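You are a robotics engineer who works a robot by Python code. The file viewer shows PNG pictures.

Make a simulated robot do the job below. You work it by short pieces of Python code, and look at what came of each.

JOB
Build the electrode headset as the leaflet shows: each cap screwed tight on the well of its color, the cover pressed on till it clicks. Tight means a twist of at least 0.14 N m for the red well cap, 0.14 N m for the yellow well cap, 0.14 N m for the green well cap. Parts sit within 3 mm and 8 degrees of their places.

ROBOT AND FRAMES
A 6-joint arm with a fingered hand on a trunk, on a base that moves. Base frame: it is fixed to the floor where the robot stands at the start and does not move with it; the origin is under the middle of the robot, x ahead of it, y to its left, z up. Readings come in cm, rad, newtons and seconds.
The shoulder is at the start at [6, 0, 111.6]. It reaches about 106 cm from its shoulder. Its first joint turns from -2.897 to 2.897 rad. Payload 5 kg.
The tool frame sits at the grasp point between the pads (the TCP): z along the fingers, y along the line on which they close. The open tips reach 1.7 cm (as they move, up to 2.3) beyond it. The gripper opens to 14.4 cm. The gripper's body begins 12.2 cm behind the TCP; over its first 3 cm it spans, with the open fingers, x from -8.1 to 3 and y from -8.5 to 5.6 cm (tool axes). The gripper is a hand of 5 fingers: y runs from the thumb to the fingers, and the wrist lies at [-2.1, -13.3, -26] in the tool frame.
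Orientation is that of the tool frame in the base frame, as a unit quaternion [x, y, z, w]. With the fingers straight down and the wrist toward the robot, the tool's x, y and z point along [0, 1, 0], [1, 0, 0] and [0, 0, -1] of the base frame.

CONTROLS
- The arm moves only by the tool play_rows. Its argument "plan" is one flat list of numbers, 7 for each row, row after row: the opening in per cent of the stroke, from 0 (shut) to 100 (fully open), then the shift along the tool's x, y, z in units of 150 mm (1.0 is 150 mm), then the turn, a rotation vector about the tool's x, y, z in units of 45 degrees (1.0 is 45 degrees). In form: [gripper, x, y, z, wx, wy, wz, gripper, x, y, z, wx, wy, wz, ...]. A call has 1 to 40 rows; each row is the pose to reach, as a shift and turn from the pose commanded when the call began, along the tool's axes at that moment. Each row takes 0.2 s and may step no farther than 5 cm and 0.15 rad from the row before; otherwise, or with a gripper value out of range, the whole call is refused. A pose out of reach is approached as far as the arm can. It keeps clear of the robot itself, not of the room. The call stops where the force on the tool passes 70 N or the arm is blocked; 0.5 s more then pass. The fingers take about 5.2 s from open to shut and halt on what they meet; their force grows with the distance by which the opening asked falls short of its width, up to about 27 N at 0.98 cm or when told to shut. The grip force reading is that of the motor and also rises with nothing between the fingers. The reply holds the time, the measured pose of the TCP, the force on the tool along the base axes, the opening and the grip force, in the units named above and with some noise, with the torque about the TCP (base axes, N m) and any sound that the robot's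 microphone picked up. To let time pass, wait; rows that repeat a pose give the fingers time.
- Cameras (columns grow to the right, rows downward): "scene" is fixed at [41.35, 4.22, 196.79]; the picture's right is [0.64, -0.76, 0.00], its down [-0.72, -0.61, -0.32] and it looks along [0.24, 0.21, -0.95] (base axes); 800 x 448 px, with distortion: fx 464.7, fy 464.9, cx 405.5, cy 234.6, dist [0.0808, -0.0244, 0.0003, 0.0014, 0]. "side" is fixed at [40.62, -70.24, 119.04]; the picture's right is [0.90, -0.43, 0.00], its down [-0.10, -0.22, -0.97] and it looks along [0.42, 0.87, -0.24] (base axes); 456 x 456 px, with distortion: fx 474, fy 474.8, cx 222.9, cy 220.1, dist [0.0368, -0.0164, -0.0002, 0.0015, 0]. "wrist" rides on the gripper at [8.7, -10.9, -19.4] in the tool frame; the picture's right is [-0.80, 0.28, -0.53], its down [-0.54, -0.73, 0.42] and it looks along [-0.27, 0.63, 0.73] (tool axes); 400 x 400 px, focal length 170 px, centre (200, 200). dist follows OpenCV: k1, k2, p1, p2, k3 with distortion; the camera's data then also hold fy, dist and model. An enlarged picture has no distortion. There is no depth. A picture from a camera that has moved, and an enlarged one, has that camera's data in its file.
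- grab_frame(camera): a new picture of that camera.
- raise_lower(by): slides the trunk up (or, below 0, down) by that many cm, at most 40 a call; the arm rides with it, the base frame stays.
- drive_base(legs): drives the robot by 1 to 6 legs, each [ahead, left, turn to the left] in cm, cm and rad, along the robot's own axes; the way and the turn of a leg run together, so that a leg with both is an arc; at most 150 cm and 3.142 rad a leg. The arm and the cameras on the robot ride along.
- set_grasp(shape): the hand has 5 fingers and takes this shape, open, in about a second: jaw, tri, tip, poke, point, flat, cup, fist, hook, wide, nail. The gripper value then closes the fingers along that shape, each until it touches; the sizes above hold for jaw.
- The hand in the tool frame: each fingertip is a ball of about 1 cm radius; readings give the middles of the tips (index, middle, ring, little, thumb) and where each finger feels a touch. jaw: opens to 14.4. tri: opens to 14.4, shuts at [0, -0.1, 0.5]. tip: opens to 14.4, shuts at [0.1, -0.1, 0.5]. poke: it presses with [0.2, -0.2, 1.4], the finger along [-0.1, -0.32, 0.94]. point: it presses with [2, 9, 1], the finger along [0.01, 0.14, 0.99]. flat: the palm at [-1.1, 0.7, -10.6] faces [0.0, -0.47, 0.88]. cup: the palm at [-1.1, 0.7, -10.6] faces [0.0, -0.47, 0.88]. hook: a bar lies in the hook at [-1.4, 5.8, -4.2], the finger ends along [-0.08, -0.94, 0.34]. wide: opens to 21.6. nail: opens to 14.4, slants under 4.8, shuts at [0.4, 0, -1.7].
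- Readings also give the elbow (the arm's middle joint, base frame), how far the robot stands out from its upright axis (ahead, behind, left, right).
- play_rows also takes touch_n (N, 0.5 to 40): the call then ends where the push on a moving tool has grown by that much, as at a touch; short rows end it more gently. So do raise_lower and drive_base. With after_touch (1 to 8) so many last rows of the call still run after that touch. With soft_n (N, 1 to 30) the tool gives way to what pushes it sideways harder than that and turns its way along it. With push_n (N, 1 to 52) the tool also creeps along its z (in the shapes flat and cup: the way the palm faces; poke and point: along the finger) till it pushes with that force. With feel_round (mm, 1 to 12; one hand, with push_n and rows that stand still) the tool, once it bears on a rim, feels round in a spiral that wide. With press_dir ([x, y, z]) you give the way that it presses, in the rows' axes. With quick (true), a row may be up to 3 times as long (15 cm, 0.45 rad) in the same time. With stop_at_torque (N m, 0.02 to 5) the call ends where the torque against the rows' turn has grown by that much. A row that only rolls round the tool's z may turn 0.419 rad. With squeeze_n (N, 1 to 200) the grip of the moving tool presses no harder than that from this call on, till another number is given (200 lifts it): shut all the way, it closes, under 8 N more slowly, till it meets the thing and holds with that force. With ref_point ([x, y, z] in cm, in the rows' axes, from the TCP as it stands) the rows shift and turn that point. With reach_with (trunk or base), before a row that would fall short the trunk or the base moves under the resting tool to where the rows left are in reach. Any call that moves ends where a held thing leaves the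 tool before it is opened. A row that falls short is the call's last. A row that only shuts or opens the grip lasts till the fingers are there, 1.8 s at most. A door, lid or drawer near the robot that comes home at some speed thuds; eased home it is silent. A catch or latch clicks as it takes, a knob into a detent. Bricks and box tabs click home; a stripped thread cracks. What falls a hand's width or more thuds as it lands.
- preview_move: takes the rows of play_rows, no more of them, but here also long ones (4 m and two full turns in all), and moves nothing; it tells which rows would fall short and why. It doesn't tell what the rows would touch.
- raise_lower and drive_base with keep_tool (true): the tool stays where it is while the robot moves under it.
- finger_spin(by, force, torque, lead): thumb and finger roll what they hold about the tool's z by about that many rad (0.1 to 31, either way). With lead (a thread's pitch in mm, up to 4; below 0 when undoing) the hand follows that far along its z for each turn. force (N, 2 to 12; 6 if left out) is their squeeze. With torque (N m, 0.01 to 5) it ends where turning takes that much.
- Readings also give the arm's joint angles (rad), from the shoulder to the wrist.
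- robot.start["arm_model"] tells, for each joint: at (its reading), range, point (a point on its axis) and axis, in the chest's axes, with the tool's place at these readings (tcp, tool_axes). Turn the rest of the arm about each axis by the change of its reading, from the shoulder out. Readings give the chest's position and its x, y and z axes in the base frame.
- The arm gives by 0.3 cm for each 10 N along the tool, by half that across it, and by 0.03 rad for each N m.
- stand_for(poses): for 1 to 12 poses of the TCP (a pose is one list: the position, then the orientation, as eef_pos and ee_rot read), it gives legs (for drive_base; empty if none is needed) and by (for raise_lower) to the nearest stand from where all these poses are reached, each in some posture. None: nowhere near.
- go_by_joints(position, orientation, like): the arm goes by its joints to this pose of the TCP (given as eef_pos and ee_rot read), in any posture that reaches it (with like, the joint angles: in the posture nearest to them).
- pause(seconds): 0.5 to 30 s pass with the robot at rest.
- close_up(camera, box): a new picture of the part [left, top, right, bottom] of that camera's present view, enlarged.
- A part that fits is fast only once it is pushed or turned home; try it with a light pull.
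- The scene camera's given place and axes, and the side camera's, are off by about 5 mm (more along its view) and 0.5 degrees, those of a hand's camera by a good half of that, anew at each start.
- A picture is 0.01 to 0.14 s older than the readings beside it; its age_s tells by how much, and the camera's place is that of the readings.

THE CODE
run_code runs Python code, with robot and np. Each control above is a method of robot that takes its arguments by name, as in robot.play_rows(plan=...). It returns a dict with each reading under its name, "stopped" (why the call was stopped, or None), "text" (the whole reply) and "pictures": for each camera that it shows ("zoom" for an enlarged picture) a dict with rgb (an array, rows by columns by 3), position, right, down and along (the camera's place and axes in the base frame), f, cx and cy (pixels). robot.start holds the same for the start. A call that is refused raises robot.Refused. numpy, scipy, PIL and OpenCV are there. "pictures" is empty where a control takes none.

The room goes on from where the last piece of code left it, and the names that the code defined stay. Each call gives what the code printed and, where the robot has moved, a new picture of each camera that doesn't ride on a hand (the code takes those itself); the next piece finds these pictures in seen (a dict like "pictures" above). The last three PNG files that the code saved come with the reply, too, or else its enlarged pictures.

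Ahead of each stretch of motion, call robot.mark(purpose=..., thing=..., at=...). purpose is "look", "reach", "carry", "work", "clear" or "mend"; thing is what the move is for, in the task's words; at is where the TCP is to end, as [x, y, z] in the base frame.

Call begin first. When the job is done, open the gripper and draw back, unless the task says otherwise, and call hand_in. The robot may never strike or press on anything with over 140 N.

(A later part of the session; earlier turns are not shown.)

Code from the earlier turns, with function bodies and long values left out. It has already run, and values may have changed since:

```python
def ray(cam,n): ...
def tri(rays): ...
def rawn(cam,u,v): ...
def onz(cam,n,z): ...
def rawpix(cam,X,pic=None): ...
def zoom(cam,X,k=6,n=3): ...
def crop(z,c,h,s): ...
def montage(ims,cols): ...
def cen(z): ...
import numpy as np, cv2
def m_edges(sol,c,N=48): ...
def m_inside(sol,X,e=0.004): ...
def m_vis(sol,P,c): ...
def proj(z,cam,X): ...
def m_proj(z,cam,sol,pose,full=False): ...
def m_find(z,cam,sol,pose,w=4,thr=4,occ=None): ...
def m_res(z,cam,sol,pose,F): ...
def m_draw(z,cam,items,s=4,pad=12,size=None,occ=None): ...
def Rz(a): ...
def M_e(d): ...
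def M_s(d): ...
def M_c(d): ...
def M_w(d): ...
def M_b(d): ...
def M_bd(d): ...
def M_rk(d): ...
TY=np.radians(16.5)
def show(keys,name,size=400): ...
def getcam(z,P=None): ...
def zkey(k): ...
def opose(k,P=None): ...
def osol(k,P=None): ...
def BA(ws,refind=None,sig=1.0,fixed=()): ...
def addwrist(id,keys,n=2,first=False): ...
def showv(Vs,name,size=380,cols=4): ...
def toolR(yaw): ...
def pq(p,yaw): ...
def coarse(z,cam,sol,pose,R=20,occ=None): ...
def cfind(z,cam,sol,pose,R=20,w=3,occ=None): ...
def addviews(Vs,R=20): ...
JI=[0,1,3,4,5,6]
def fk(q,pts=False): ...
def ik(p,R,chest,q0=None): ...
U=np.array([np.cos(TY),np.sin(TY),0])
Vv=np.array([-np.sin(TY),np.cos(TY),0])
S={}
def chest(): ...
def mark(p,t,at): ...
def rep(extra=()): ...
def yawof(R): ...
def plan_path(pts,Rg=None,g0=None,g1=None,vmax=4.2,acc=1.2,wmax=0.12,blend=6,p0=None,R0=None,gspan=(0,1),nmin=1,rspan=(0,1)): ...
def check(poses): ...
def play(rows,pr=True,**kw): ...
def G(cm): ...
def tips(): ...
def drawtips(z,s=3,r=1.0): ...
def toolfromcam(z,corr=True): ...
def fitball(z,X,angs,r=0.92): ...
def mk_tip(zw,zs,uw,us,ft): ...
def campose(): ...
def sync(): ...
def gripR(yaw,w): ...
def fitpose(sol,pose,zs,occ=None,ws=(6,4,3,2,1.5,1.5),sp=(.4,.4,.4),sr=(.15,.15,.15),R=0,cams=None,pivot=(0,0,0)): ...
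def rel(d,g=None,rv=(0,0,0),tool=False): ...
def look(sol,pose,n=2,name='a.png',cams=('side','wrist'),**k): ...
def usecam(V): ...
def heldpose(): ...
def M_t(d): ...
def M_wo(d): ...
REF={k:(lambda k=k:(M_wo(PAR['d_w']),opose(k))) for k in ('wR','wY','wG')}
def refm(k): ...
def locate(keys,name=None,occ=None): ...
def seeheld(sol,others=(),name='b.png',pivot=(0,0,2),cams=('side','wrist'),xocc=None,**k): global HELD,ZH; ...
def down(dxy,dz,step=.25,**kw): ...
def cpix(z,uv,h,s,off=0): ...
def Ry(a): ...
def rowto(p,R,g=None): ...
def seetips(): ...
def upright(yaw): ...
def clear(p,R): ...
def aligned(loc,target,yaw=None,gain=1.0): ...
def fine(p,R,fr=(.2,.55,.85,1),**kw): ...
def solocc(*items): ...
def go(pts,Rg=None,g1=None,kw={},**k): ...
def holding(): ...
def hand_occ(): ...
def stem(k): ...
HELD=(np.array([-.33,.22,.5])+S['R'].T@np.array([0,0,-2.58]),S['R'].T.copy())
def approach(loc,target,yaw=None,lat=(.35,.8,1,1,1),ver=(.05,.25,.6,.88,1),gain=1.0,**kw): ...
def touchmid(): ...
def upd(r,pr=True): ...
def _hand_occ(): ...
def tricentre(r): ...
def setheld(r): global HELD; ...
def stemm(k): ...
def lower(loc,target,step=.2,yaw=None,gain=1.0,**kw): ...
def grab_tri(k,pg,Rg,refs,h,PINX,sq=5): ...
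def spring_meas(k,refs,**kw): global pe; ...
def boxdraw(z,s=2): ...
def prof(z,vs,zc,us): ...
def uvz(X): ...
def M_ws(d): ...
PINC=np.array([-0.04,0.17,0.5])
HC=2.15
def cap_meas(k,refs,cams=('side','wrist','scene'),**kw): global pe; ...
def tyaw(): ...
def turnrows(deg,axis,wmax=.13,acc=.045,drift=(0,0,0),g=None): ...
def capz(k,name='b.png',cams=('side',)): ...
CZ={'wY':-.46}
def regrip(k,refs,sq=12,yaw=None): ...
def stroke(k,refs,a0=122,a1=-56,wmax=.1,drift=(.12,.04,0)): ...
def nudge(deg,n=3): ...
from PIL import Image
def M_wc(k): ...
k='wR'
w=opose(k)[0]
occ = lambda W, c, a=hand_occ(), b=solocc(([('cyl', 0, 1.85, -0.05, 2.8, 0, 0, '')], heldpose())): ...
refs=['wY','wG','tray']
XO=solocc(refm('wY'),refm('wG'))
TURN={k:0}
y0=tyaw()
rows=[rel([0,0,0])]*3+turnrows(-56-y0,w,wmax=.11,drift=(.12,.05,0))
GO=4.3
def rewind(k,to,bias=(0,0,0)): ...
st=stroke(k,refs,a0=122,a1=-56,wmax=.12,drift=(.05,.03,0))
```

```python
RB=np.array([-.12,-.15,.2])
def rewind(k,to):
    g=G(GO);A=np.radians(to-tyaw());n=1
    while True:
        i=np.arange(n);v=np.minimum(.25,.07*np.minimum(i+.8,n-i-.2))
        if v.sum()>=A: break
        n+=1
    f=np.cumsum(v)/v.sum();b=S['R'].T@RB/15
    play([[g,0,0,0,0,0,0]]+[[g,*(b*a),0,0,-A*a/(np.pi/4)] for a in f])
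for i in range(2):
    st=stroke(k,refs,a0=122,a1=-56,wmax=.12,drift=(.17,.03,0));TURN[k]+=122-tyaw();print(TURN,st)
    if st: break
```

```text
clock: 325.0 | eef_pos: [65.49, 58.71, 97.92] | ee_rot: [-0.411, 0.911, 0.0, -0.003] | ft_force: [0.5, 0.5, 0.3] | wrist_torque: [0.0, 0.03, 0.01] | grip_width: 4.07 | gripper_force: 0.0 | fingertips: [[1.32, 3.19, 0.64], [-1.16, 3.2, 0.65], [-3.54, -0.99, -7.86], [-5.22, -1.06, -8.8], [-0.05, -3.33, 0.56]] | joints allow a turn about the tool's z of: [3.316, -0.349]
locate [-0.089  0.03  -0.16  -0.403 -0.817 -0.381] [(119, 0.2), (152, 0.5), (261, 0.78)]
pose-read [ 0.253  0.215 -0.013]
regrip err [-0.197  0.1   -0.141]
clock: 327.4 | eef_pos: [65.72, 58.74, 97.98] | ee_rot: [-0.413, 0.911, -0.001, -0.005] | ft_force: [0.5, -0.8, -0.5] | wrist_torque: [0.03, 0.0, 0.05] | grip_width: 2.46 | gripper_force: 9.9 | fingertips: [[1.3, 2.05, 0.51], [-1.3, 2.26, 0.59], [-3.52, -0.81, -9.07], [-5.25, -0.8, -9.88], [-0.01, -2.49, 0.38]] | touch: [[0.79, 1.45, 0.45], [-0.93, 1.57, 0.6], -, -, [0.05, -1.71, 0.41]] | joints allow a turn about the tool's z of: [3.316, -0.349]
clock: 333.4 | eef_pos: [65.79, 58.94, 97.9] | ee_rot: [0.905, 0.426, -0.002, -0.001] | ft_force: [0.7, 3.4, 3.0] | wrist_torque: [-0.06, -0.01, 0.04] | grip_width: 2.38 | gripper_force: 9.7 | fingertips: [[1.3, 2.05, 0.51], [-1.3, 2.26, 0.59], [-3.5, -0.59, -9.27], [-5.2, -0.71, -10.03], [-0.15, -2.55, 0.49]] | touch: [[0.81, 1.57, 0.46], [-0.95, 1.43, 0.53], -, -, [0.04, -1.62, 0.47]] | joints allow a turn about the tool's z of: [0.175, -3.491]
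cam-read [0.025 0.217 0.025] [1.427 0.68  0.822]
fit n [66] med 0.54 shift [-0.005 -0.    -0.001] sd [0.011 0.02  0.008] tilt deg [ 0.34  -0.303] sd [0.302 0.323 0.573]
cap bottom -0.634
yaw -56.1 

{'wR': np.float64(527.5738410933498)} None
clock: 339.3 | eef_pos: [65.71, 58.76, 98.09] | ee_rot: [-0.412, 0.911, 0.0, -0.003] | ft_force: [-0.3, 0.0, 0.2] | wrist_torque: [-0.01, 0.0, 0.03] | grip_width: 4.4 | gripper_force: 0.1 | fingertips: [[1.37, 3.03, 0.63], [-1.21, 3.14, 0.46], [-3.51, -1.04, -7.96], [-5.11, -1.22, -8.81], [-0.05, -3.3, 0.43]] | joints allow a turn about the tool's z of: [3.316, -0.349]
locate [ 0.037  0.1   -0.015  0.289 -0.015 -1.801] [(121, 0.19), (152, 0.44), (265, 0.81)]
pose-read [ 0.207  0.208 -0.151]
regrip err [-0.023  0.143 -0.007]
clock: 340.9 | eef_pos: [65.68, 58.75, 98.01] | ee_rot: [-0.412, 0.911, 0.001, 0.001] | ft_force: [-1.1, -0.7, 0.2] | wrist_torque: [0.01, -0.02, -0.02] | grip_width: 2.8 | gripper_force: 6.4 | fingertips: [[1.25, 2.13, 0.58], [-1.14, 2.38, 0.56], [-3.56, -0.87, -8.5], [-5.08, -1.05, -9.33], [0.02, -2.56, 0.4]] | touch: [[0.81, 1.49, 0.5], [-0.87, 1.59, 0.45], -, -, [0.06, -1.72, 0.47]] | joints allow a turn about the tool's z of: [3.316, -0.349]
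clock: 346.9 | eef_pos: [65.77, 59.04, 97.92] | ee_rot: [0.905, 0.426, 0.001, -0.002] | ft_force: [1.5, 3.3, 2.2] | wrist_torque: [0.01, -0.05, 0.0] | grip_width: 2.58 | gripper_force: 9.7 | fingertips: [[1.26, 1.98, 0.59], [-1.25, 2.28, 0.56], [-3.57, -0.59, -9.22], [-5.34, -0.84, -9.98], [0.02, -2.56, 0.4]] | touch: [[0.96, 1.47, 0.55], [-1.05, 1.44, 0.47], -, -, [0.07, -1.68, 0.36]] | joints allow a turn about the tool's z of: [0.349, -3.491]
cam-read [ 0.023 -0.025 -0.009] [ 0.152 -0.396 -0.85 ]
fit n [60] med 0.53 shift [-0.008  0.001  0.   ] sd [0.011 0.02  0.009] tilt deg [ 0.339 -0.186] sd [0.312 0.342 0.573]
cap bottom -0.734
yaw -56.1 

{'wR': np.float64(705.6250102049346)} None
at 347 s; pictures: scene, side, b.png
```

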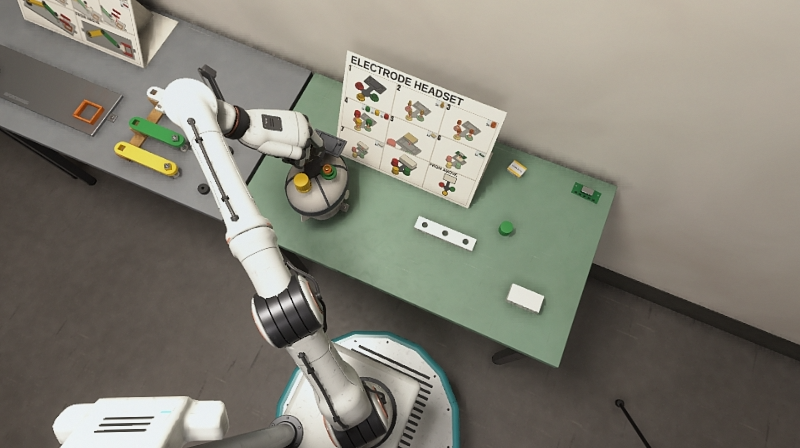

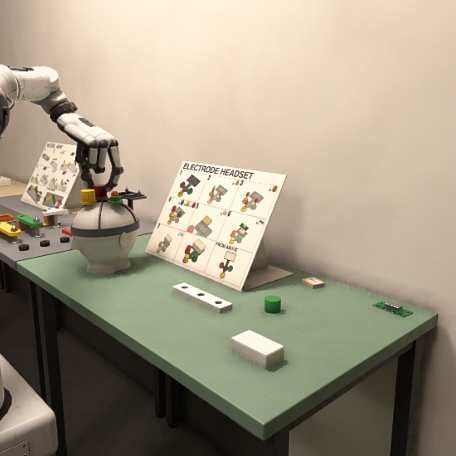

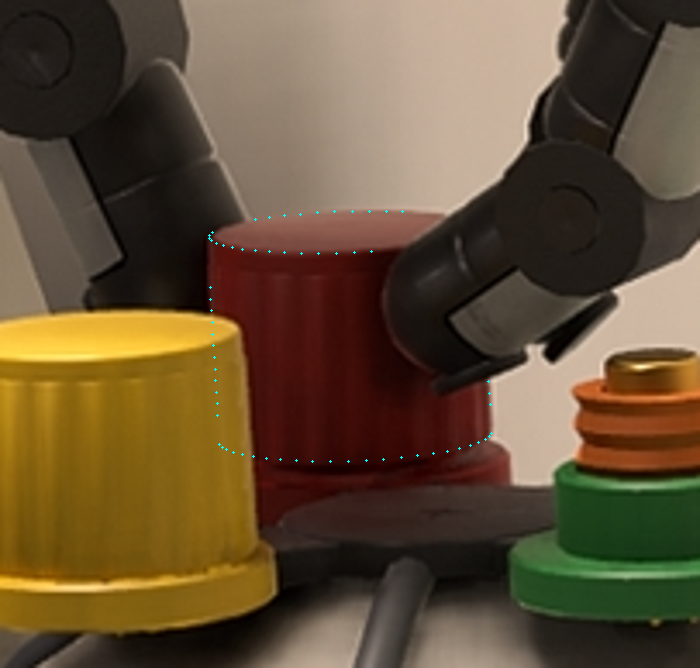

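```python
RB=np.array([-.05,-.25,.2])
for i in range(2):
    st=stroke(k,refs,a0=124,a1=-58,wmax=.1 if i==0 else .09,drift=(.2,.12,0));TURN[k]+=124-tyaw();print(TURN,st)
    if st: break
```

```text
clock: 352.4 | eef_pos: [65.6, 58.65, 97.89] | ee_rot: [-0.427, 0.904, 0.003, 0.002] | ft_force: [-0.2, 0.3, -0.2] | wrist_torque: [0.0, 0.03, 0.03] | grip_width: 4.26 | gripper_force: 0.1 | fingertips: [[1.32, 3.24, 0.61], [-1.29, 3.08, 0.4], [-3.45, -1.01, -7.78], [-5.1, -1.17, -8.84], [0.07, -3.32, 0.41]] | joints allow a turn about the tool's z of: [3.491, -0.349]
locate [ 0.025  0.049  0.052 -0.119  0.604 -1.354] [(122, 0.26), (148, 0.37), (259, 0.85)]
pose-read [ 0.374  0.156 -0.054]
regrip err [ 0.031 -0.02  -0.011]
clock: 354.1 | eef_pos: [65.65, 58.75, 98.07] | ee_rot: [-0.427, 0.904, 0.0, -0.004] | ft_force: [-1.1, -0.7, -0.1] | wrist_torque: [0.01, 0.0, 0.01] | grip_width: 2.69 | gripper_force: 6.8 | fingertips: [[1.31, 2.08, 0.63], [-1.24, 2.28, 0.58], [-3.47, -0.97, -8.65], [-5.07, -1.04, -9.55], [-0.02, -2.62, 0.43]] | touch: [[0.79, 1.43, 0.47], [-0.83, 1.55, 0.49], -, -, [0.09, -1.7, 0.37]] | joints allow a turn about the tool's z of: [3.316, -0.175]
clock: 361.3 | eef_pos: [65.84, 59.02, 97.89] | ee_rot: [0.912, 0.411, -0.003, 0.001] | ft_force: [2.1, 1.0, 1.7] | wrist_torque: [-0.05, -0.02, 0.04] | grip_width: 2.51 | gripper_force: 9.9 | fingertips: [[1.21, 2.11, 0.61], [-1.28, 2.21, 0.65], [-3.5, -0.62, -9.31], [-5.32, -0.79, -10.02], [-0.13, -2.52, 0.4]] | touch: [[0.79, 1.59, 0.58], [-0.92, 1.61, 0.42], -, -, [-0.02, -1.7, 0.37]] | joints allow a turn about the tool's z of: [0.175, -3.491]
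cam-read [ 0.055  0.15  -0.164] [ 2.484  0.583 -0.069]
fit n [61] med 0.42 shift [-0.006  0.     0.   ] sd [0.011 0.02  0.009] tilt deg [ 0.31  -0.283] sd [0.295 0.324 0.573]
cap bottom -0.835
yaw -58.0 

{'wR': np.float64(887.6048078137557)} None
clock: 366.0 | eef_pos: [65.72, 58.96, 97.96] | ee_rot: [-0.426, 0.905, 0.0, -0.001] | ft_force: [0.5, 0.2, -0.5] | wrist_torque: [-0.01, 0.01, 0.02] | grip_width: 4.31 | gripper_force: 0.1 | fingertips: [[1.26, 3.06, 0.6], [-1.27, 3.24, 0.65], [-3.56, -0.98, -7.97], [-5.21, -1.28, -8.66], [0.08, -3.24, 0.39]] | joints allow a turn about the tool's z of: [3.316, -0.175]
locate [-0.075  0.066  0.061  0.171 -0.886 -0.715] [(121, 0.2), (148, 0.39), (260, 0.9)]
pose-read [ 0.271 -0.017 -0.209]
regrip err [0.048 0.117 0.006]
clock: 367.7 | eef_pos: [65.73, 58.75, 97.9] | ee_rot: [-0.427, 0.904, 0.0, -0.005] | ft_force: [0.0, -0.3, 0.7] | wrist_torque: [0.01, 0.05, 0.02] | grip_width: 2.67 | gripper_force: 9.8 | fingertips: [[1.28, 2.1, 0.44], [-1.19, 2.31, 0.59], [-3.52, -1.03, -8.59], [-5.14, -0.99, -9.37], [-0.04, -2.5, 0.46]] | touch: [[0.73, 1.44, 0.48], [-0.84, 1.55, 0.51], -, -, [0.11, -1.59, 0.3]] | joints allow a turn about the tool's z of: [3.316, -0.349]
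clock: 375.9 | eef_pos: [65.9, 59.12, 97.77] | ee_rot: [0.909, 0.416, -0.002, 0.003] | ft_force: [-0.5, 0.7, 0.4] | wrist_torque: [-0.01, -0.01, 0.17] | grip_width: 2.47 | gripper_force: 9.6 | fingertips: [[1.22, 2.05, 0.57], [-1.19, 2.31, 0.59], [-3.54, -0.63, -9.27], [-5.22, -0.78, -9.94], [-0.21, -2.62, 0.37]] | touch: [[0.74, 1.35, 0.43], [-0.97, 1.61, 0.43], -, -, [-0.1, -1.71, 0.38]] | joints allow a turn about the tool's z of: [0.175, -3.491] | stopped in row 37: the torque grew by the amount asked; the commanded pose is now the measured one
cam-read [ 0.019  0.112 -0.099] [2.934 0.256 0.833]
fit n [63] med 0.42 shift [-0.008  0.001  0.003] sd [0.011 0.02  0.008] tilt deg [ 0.33  -0.213] sd [0.297 0.333 0.573]
cap bottom -0.935
yaw -57.4 

{'wR': np.float64(1068.956270417947)} stopped in row 37: the torque grew by the amount asked; the commanded pose is now the measured one
at 376 s; pictures: scene, side, b.png
```

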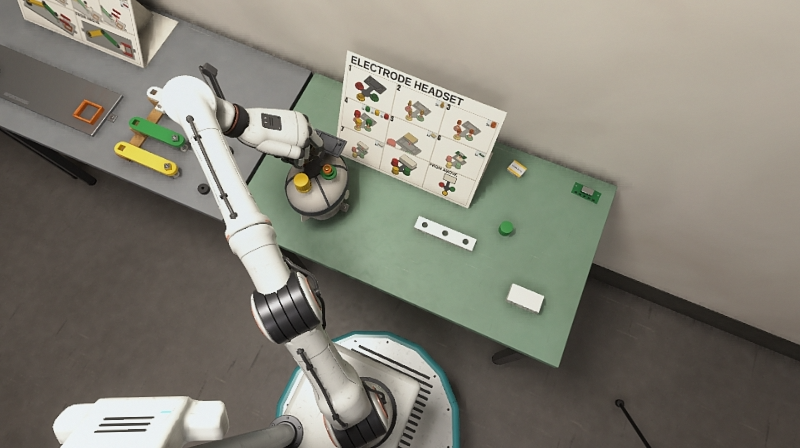

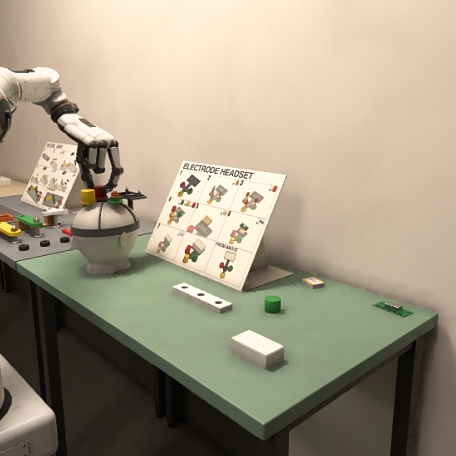

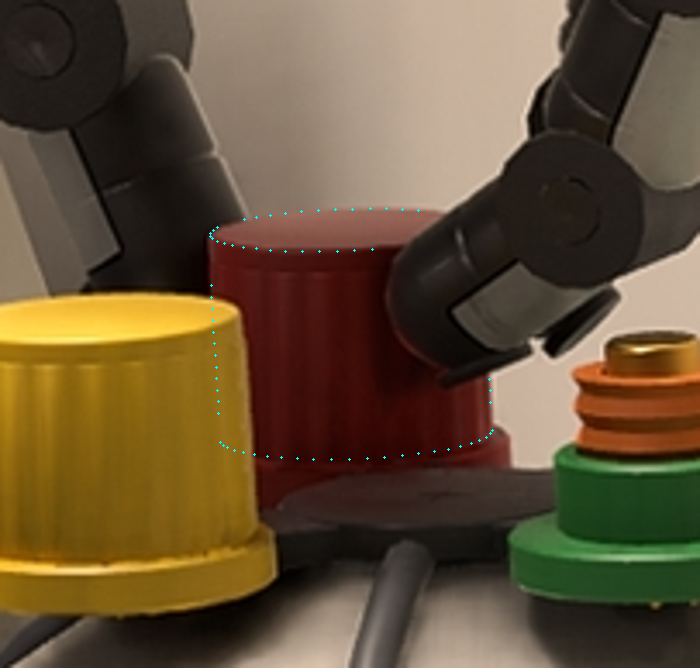

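```python
nudge(3.5)
r=robot.grab_frame(camera='side');print(r.keys())
print(tyaw())
```

```text
clock: 377.0 | eef_pos: [65.86, 59.12, 97.77] | ee_rot: [0.922, 0.387, -0.003, 0.002] | ft_force: [-1.1, -0.4, 0.0] | wrist_torque: [-0.01, 0.06, 0.17] | grip_width: 2.51 | gripper_force: 12.1 | fingertips: [[1.27, 2.0, 0.56], [-1.19, 2.31, 0.59], [-3.54, -0.63, -9.27], [-5.22, -0.78, -9.94], [-0.13, -2.45, 0.37]] | touch: [[0.85, 1.46, 0.48], [-0.96, 1.59, 0.49], -, -, [-0.13, -1.65, 0.35]] | joints allow a turn about the tool's z of: [0.175, -3.491]
dict_keys(['stopped', 'text', 'taken', 'pictures'])
-60.960269591296736
at 377 s; pictures: scene, side
```

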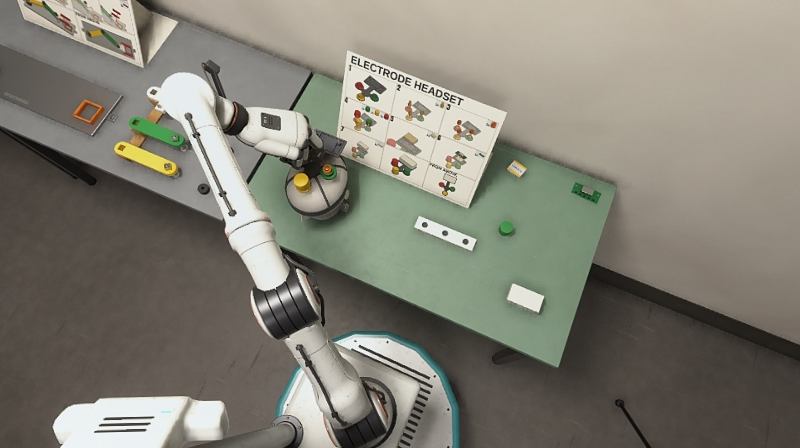

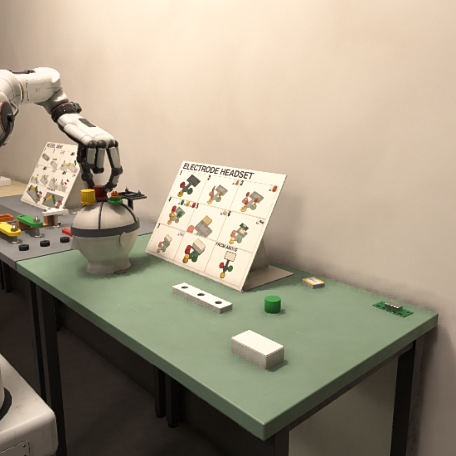

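```python
def nudge(deg,n=3,sq=14):
    return play([[0,0,0,0,0,0,deg/45*min(1,(i+1)/n)] for i in range(n)],squeeze_n=sq,stop_at_torque=.08)
nudge(4.5)
print(tyaw())
```

```text
clock: 377.9 | eef_pos: [65.87, 59.13, 97.79] | ee_rot: [0.935, 0.354, 0.0, 0.0] | ft_force: [-1.4, -1.0, 0.2] | wrist_torque: [-0.03, -0.01, 0.23] | grip_width: 2.53 | gripper_force: 13.7 | fingertips: [[1.22, 2.1, 0.6], [-1.34, 2.32, 0.62], [-3.54, -0.63, -9.27], [-5.22, -0.78, -9.94], [-0.13, -2.45, 0.37]] | touch: [[0.82, 1.54, 0.49], [-1.03, 1.57, 0.55], -, -, [-0.12, -1.73, 0.47]] | joints allow a turn about the tool's z of: [0.175, -3.491]
-65.0257037788355
at 378 s; pictures: scene, side
```

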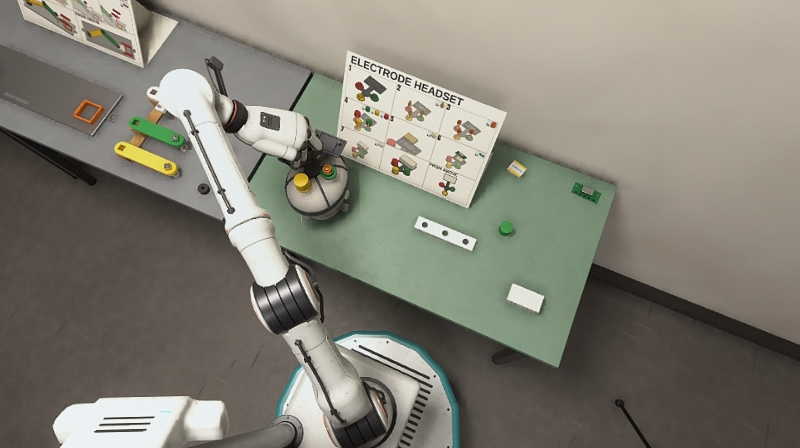

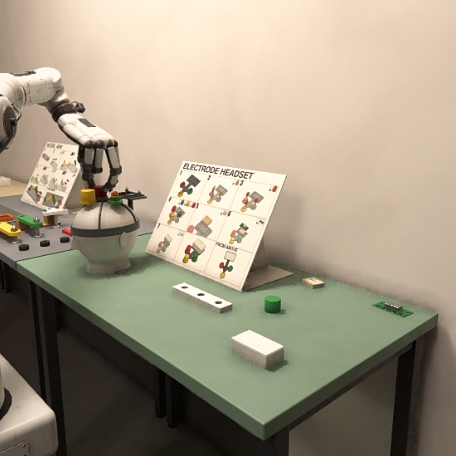

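```python
REF['wR']=(lambda k='wR':(M_wc(k),opose(k)))
Rg=toolR(TY-np.radians(10));pg=opose('capG')[0]+[0,0,HC]-Rg@PINC
p0=S['p'].copy()
mark('clear','red well cap',p0+[0,0,8])
play([rel([0,0,0],G(4.5))])
capz('wR')
p0=S['p'].copy()
pts=[p0+[0,0,8],p0-22*Vv+3*U+[0,0,7],pg+[0,0,11],pg+[0,0,2.6]]
mark('reach','green well cap',pg)
go(pts,Rg,G(4.5),rspan=(.08,.88),blend=5)
locate(['capG','bd','bt'],'a.png')
print(S['R'].T@(opose('capG')[0]+[0,0,HC]-S['p']))
```

```text
clock: 380.4 | eef_pos: [65.83, 59.05, 97.69] | ee_rot: [0.936, 0.351, -0.001, 0.001] | ft_force: [1.7, -0.1, -0.2] | mean force: [-0.26, -0.22, -0.79] | wrist_torque: [-0.01, 0.01, -0.02] | grip_width: 4.42 | gripper_force: 0.1 | fingertips: [[1.31, 3.15, 0.59], [-1.12, 3.23, 0.61], [-3.51, -0.96, -7.9], [-5.12, -1.16, -8.81], [0.01, -3.41, 0.43]] | joints allow a turn about the tool's z of: [0.175, -3.491]
fit n [65] med 0.33 shift [-0.006  0.001  0.011] sd [0.012 0.02  0.007] tilt deg [0.16  0.107] sd [0.254 0.28  0.573]
cap bottom -0.923
rows 21 err 0.17 qmin [-0.882 -0.097  0.634 -1.96   0.528 -0.47 ] qmax [0.34  0.654 1.903 0.094 2.862 0.863] step 0.27
clock: 385.6 | eef_pos: [91.29, 10.42, 81.21] | ee_rot: [0.668, 0.745, 0.0, 0.001] | ft_force: [-0.5, -0.6, 0.7] | wrist_torque: [-0.01, 0.0, 0.03] | grip_width: 4.42 | gripper_force: 0.1 | fingertips: [[1.31, 3.15, 0.59], [-1.12, 3.23, 0.61], [-3.51, -0.96, -7.9], [-5.12, -1.16, -8.81], [0.01, -3.41, 0.43]] | joints allow a turn about the tool's z of: [0.0, 0.0]
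locate [ 0.05   0.128 -0.056 -1.784  0.169 -0.742] [(75, 0.33), (0, nan), (115, 0.41)]
pose-read [-0.034 -0.049  0.029]
[0.18  0.144 3.098]
at 386 s; pictures: scene, side, b.png, a.png
```

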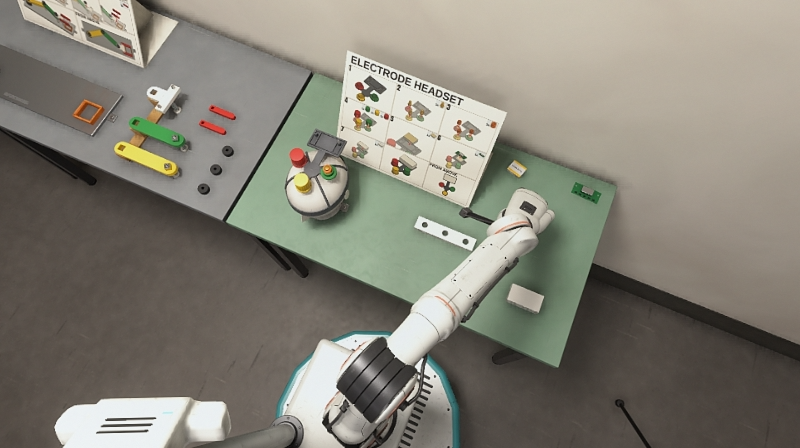

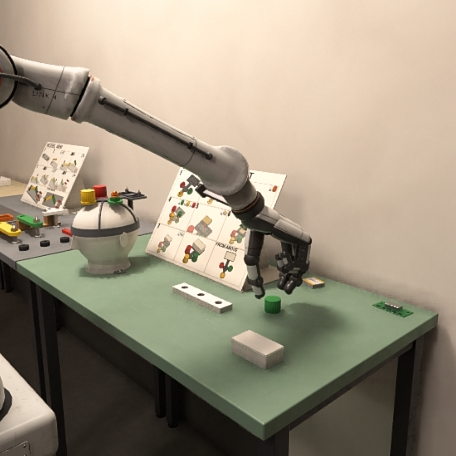

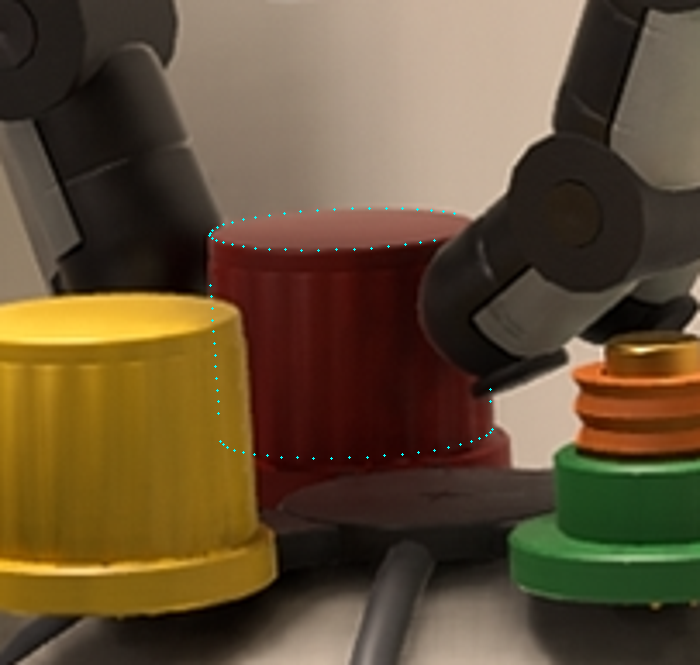

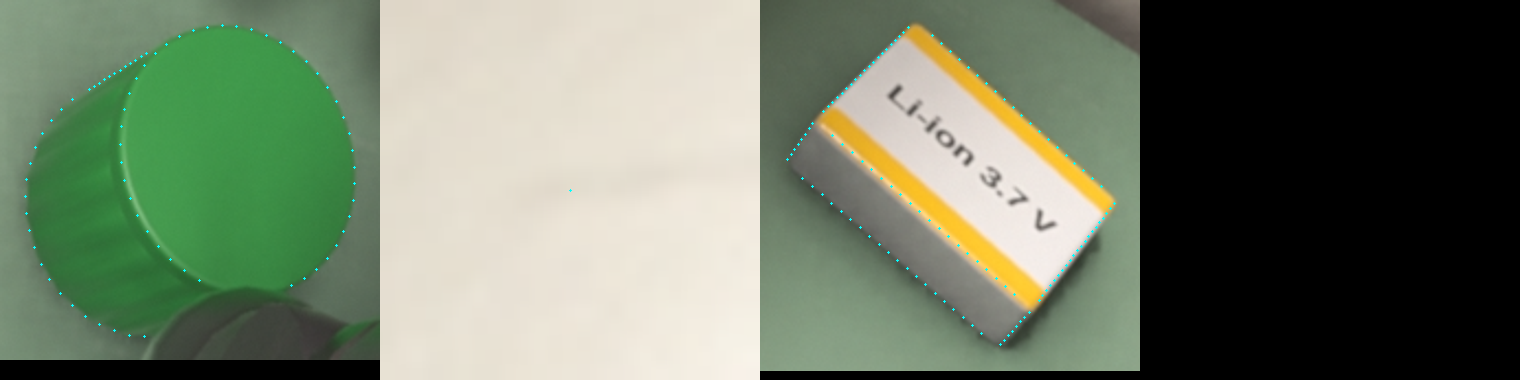

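```python
print(S['joint angles'],JI)
for j in robot.start['arm_model']['joints'] if 'joints' in robot.start['arm_model'] else []: print(j)
grab_tri('capG',pg,Rg,['capG','bt','rk'],HC,PINC,sq=9)
setheld(1.7)
k='wG';w=opose(k)[0]
Ri=upright(TY+np.radians(118));pi_=w+[0,0,1.6]-Ri@HELD[0]
p0=S['p'].copy()
pts=[p0+[0,0,10],pi_-20*Vv+2*U+[0,0,3],pi_+[0,0,4],pi_]
rows,poses=plan_path(pts,Ri,rspan=(.1,.9),blend=5)
print(check(poses),S['joint angles'])
for p,R in poses[-9:]: print(uvz(p+R@HELD[0]),round(np.degrees(yawof(R)-TY)))
print(robot.preview_move(plan=[float(x) for x in rows.ravel()])['text'])
```

```text
[0.339, 0.152, 0.0, 1.902, 0.079, 0.525, -0.45] [0, 1, 3, 4, 5, 6]
clock: 387.0 | eef_pos: [91.22, 10.72, 78.72] | ee_rot: [0.665, 0.747, 0.0, 0.0] | ft_force: [0.4, 0.7, -0.5] | wrist_torque: [0.0, 0.03, 0.01] | grip_width: 4.42 | gripper_force: 0.0 | fingertips: [[1.31, 3.15, 0.59], [-1.12, 3.23, 0.61], [-3.51, -0.96, -7.9], [-5.12, -1.16, -8.81], [0.01, -3.41, 0.43]] | joints allow a turn about the tool's z of: [0.0, 0.0]
locate [-0.008  0.091 -0.118  0.171  0.079 -0.279] [(75, 0.32), (111, 0.33), (59, 0.74)]
pose-read [-0.044 -0.084 -0.124]
[-0.097  0.193  0.455] [2.003 2.183]
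clock: 388.7 | eef_pos: [91.1, 10.6, 78.71] | ee_rot: [0.665, 0.747, 0.0, 0.001] | ft_force: [0.8, -0.3, 0.1] | mean force: [0.25, -0.06, 0.38] | wrist_torque: [0.0, 0.02, -0.05] | grip_width: 2.54 | gripper_force: 6.7 | fingertips: [[1.21, 1.94, 0.61], [-1.18, 2.23, 0.59], [-3.46, -1.04, -8.43], [-5.1, -0.97, -9.37], [-0.01, -2.72, 0.4]] | touch: [[0.76, 1.17, 0.5], [-0.98, 1.45, 0.5], -, -, [0.13, -1.75, 0.36]] | joints allow a turn about the tool's z of: [0.0, 0.0]
cam-read [ 0.126  0.126 -0.204] [ 3.884 -1.175  0.562]
centre [-0.23  -0.107  0.533] 2.0535795189489363
rows 27 err 0.0 qmin [-0.329  0.029  0.963 -0.195  0.47  -2.488] qmax [ 0.354  0.442  1.929  0.228  2.311 -0.449] step 0.22
2.523612464273695e-11 [0.335, 0.18, 0.0, 1.934, 0.133, 0.461, -0.476]
[[ 81.272  15.73  100.833]] 91
[[ 81.023  18.351 100.963]] 98
[[ 80.771  20.973 101.093]] 104
[[ 80.516  23.596 101.222]] 111
[[ 80.257  26.22  101.301]] 118
[[ 80.002  28.769 100.88 ]] 118
[[79.9   29.788 99.32 ]] 118
[[79.9   29.788 98.052]] 118
[[79.9   29.788 97.53 ]] 118
every row is in reach
fingertips at the last pose, as now bent (base frame): [[65.4, 51.6, 99.7], [67.0, 53.4, 99.7], [70.8, 52.7, 108.8], [71.9, 53.8, 109.7], [69.6, 49.1, 99.9]]
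at 389 s; pictures: scene, side, 1413_zoom.png, 1415_zoom.png, 1417_zoom.png
```

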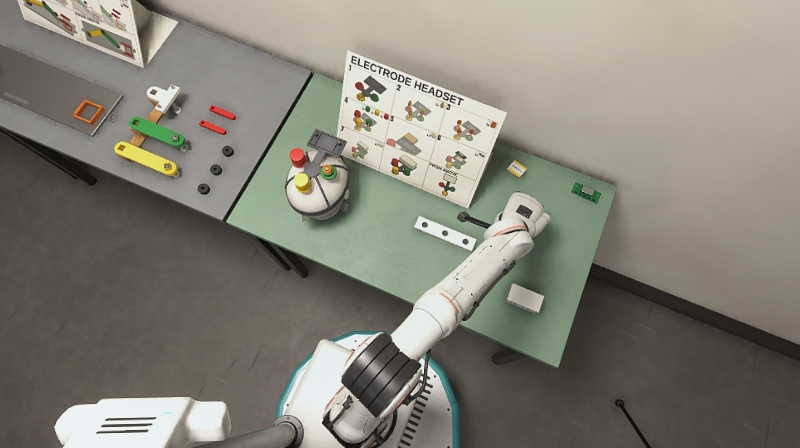

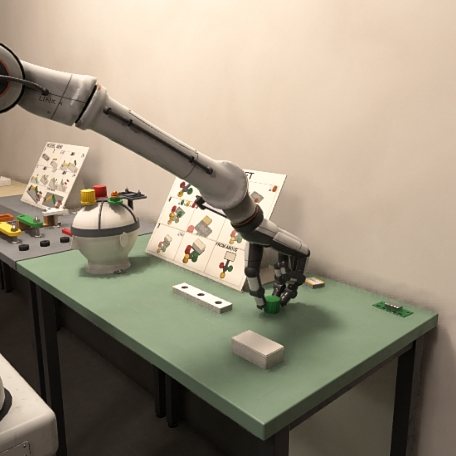

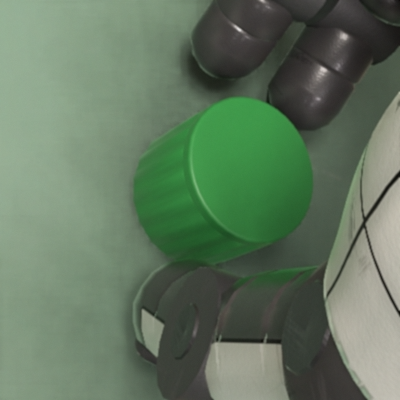

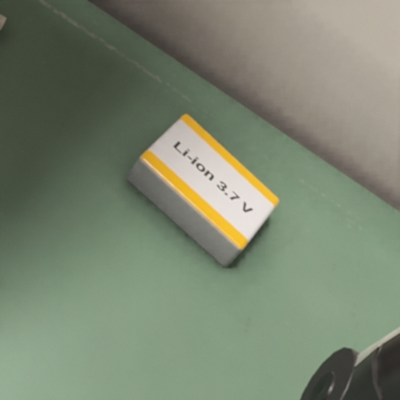

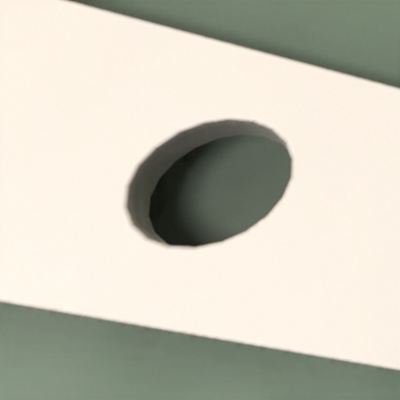

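```python
HELD=(HELD[0]+np.array([.1,.04,0]),HELD[1])
pi_=w+[0,0,1.6]-Ri@HELD[0];pts=[p0+[0,0,10],pi_-20*Vv+2*U+[0,0,3],pi_+[0,0,4],pi_]
mark('carry','green well cap',w+[0,0,-.34]-Ri@HELD[0])
go(pts,Ri,rspan=(.1,.9),blend=5)
pic=robot.grab_frame(camera='wrist')['pictures']['wrist'];Image.fromarray(pic['rgb']).resize((800,800),Image.LANCZOS).save('c.png')
occ=(lambda W,c,a=hand_occ(),b=solocc(([('cyl',0,1.85,-.05,2.8,0,0,'')],heldpose())):a(W,c)|b(W,c))
locate(['wY','wR','wG','tray'],'a.png',occ=occ)
pe=seeheld(osol('capY'),[refm(k)],R=8,pivot=(0,0,2),sr=(.02,.02,.02));print(pe[0]-w)
```

```text
rows 27 err 0.0 qmin [-0.329  0.031  0.957 -0.197  0.47  -2.489] qmax [ 0.354  0.446  1.929  0.227  2.314 -0.449] step 0.22
clock: 394.6 | eef_pos: [67.75, 51.14, 100.36] | ee_rot: [-0.381, 0.925, 0.0, 0.002] | ft_force: [0.0, 0.5, -0.1] | wrist_torque: [-0.01, -0.01, 0.01] | grip_width: 2.58 | gripper_force: 5.9 | fingertips: [[1.31, 1.82, 0.51], [-1.34, 2.11, 0.46], [-3.54, -0.61, -9.29], [-5.26, -0.65, -10.0], [-0.01, -2.72, 0.4]] | touch: [[0.77, 1.2, 0.49], [-0.91, 1.39, 0.45], -, -, [0.02, -1.82, 0.45]] | joints allow a turn about the tool's z of: [3.491, -0.349]
locate [-0.059 -0.06   0.013  1.377 -1.004  2.368] [(101, 0.27), (2, 0.62), (63, 0.75), (121, 0.48)]
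pose-read [ 0.147  0.145 -0.089]
fit n [64, 49] med 0.31 shift [ 0.01  -0.016  0.034] sd [0.007 0.01  0.007] tilt deg [0.273 0.099] sd [0.228 0.262 1.146]
HELD pivot [-0.125 -0.086  0.553]
[-0.11   0.056  1.789]
at 395 s; pictures: scene, side, c.png, a.png, b.png
```

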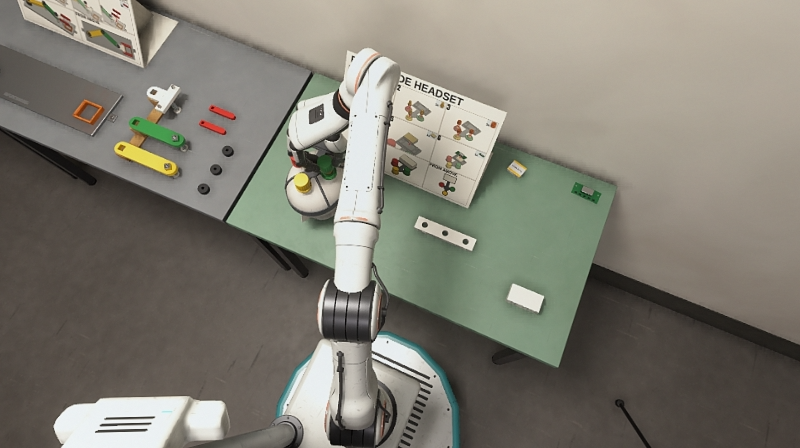

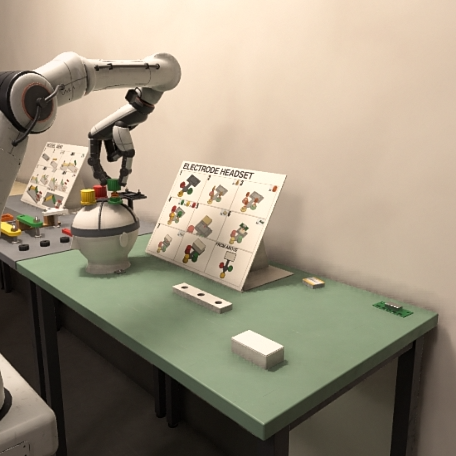

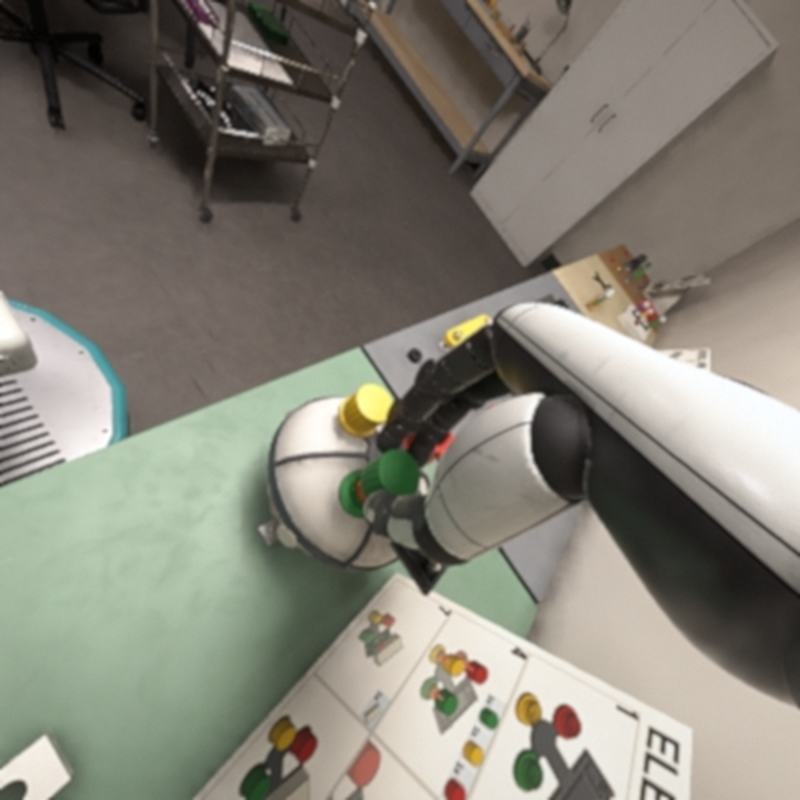

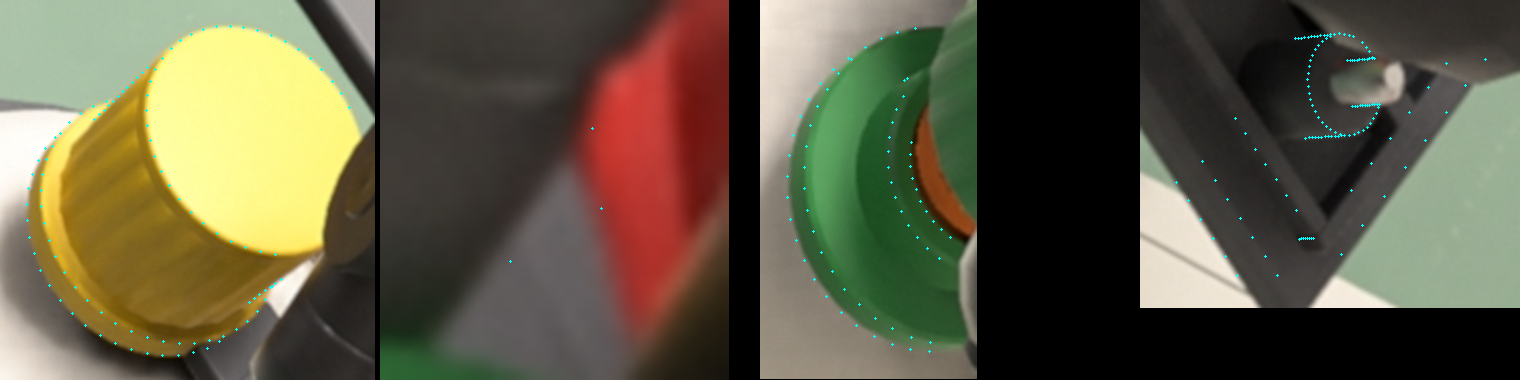

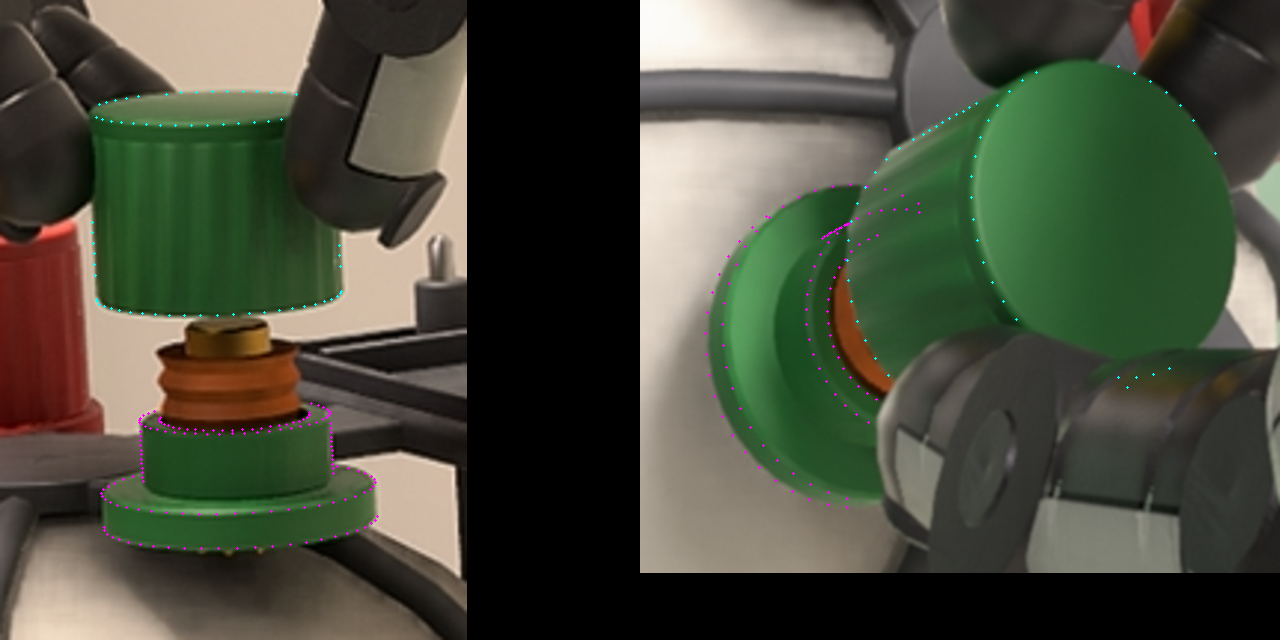

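```python
refs=['wY','wG','tray']
lower((0,0,0),w+[-.04,-.06,.2],step=.25,gain=.5,touch_n=2.5)
d=cap_meas(k,refs)
```

```text
clock: 397.1 | eef_pos: [67.7, 50.96, 98.69] | ee_rot: [-0.38, 0.925, 0.001, 0.005] | ft_force: [0.9, -1.2, -0.1] | wrist_torque: [0.0, 0.01, 0.01] | grip_width: 2.58 | gripper_force: 6.6 | fingertips: [[1.31, 1.82, 0.51], [-1.34, 2.11, 0.46], [-3.54, -0.61, -9.29], [-5.26, -0.65, -10.0], [-0.01, -2.72, 0.4]] | touch: [[0.82, 1.15, 0.46], [-0.93, 1.37, 0.42], -, -, [-0.02, -1.85, 0.43]] | joints allow a turn about the tool's z of: [3.491, -0.349]
locate [ 0.006  0.068  0.129 -0.663 -0.307 -0.244] [(82, 0.35), (26, 0.85), (79, 0.3)]
pose-read [ 0.302  0.057 -0.168]
fit n [66, 52, 59] med 0.29 shift [ 0.004 -0.02   0.01 ] sd [0.005 0.007 0.006] tilt deg [ 0.178 -0.266] sd [0.195 0.229 1.146]
HELD pivot [-0.113 -0.103  0.542]
OFF [ 0.005 -0.219  0.051]
at 397 s; pictures: scene, side, b.png
```

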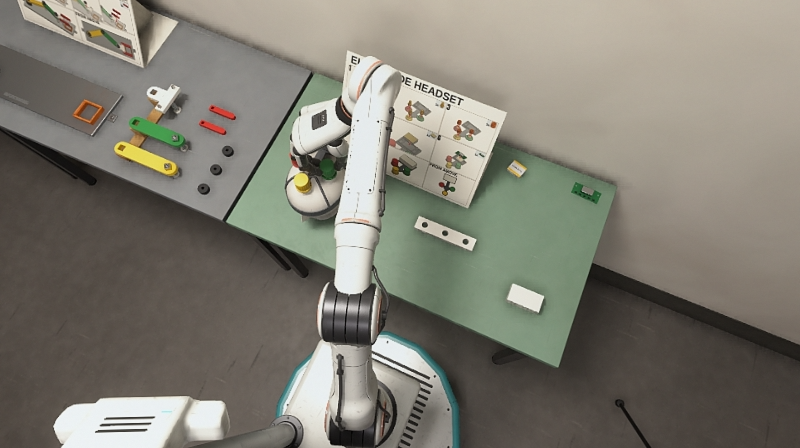

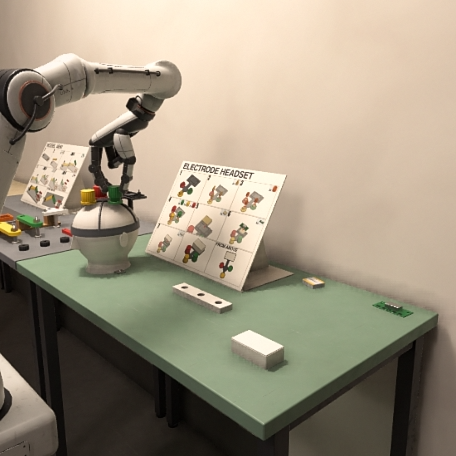

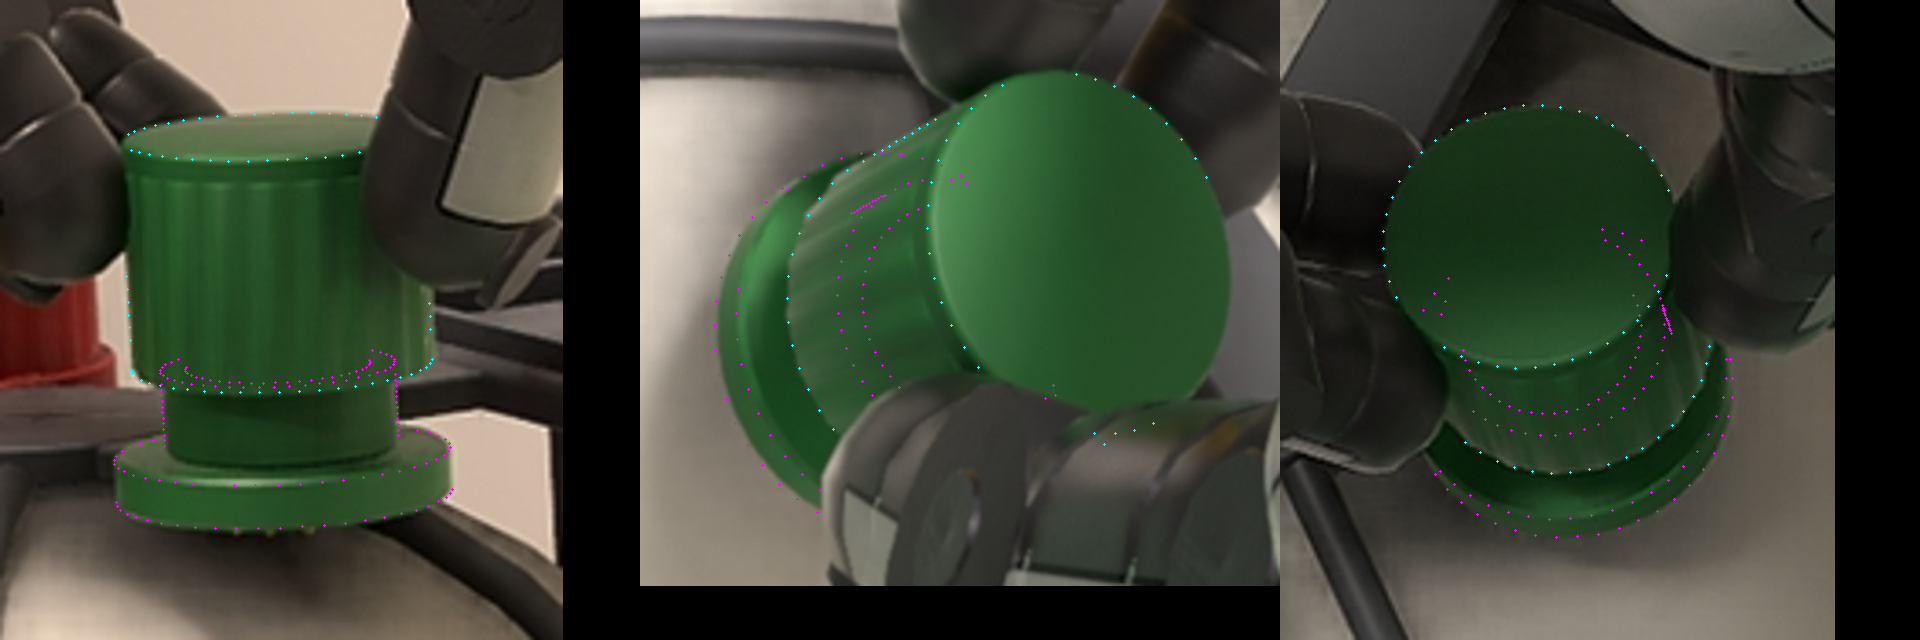

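```python
play([rel([-.02*a,.21*a,0]) for a in (.35,.65,.85,1,1,1)],push_n=2)
d=cap_meas(k,refs)
```

```text
clock: 398.5 | eef_pos: [67.81, 50.9, 98.57] | ee_rot: [-0.38, 0.925, 0.001, 0.005] | ft_force: [-0.6, -1.8, 3.1] | mean force: [0.37, -0.75, 2.69] | wrist_torque: [-0.02, 0.0, 0.03] | grip_width: 2.49 | gripper_force: 9.1 | fingertips: [[1.21, 1.88, 0.51], [-1.34, 2.11, 0.46], [-3.54, -0.61, -9.29], [-5.26, -0.65, -10.0], [0.0, -2.72, 0.56]] | touch: [[0.75, 1.28, 0.48], [-0.92, 1.36, 0.53], -, -, [-0.05, -1.81, 0.39]] | joints allow a turn about the tool's z of: [3.491, -0.349]
locate [ 0.01   0.086  0.127 -0.999 -0.135 -0.   ] [(83, 0.38), (24, 0.66), (92, 0.33)]
pose-read [ 0.178  0.199 -0.089]
fit n [66, 58, 62] med 0.31 shift [-0.003 -0.005  0.018] sd [0.005 0.007 0.006] tilt deg [ 0.116 -1.475] sd [0.19  0.22  1.146]
HELD pivot [-0.108 -0.104  0.524]
OFF [-0.01  -0.1    0.029]
at 399 s; pictures: scene, side, b.png
```

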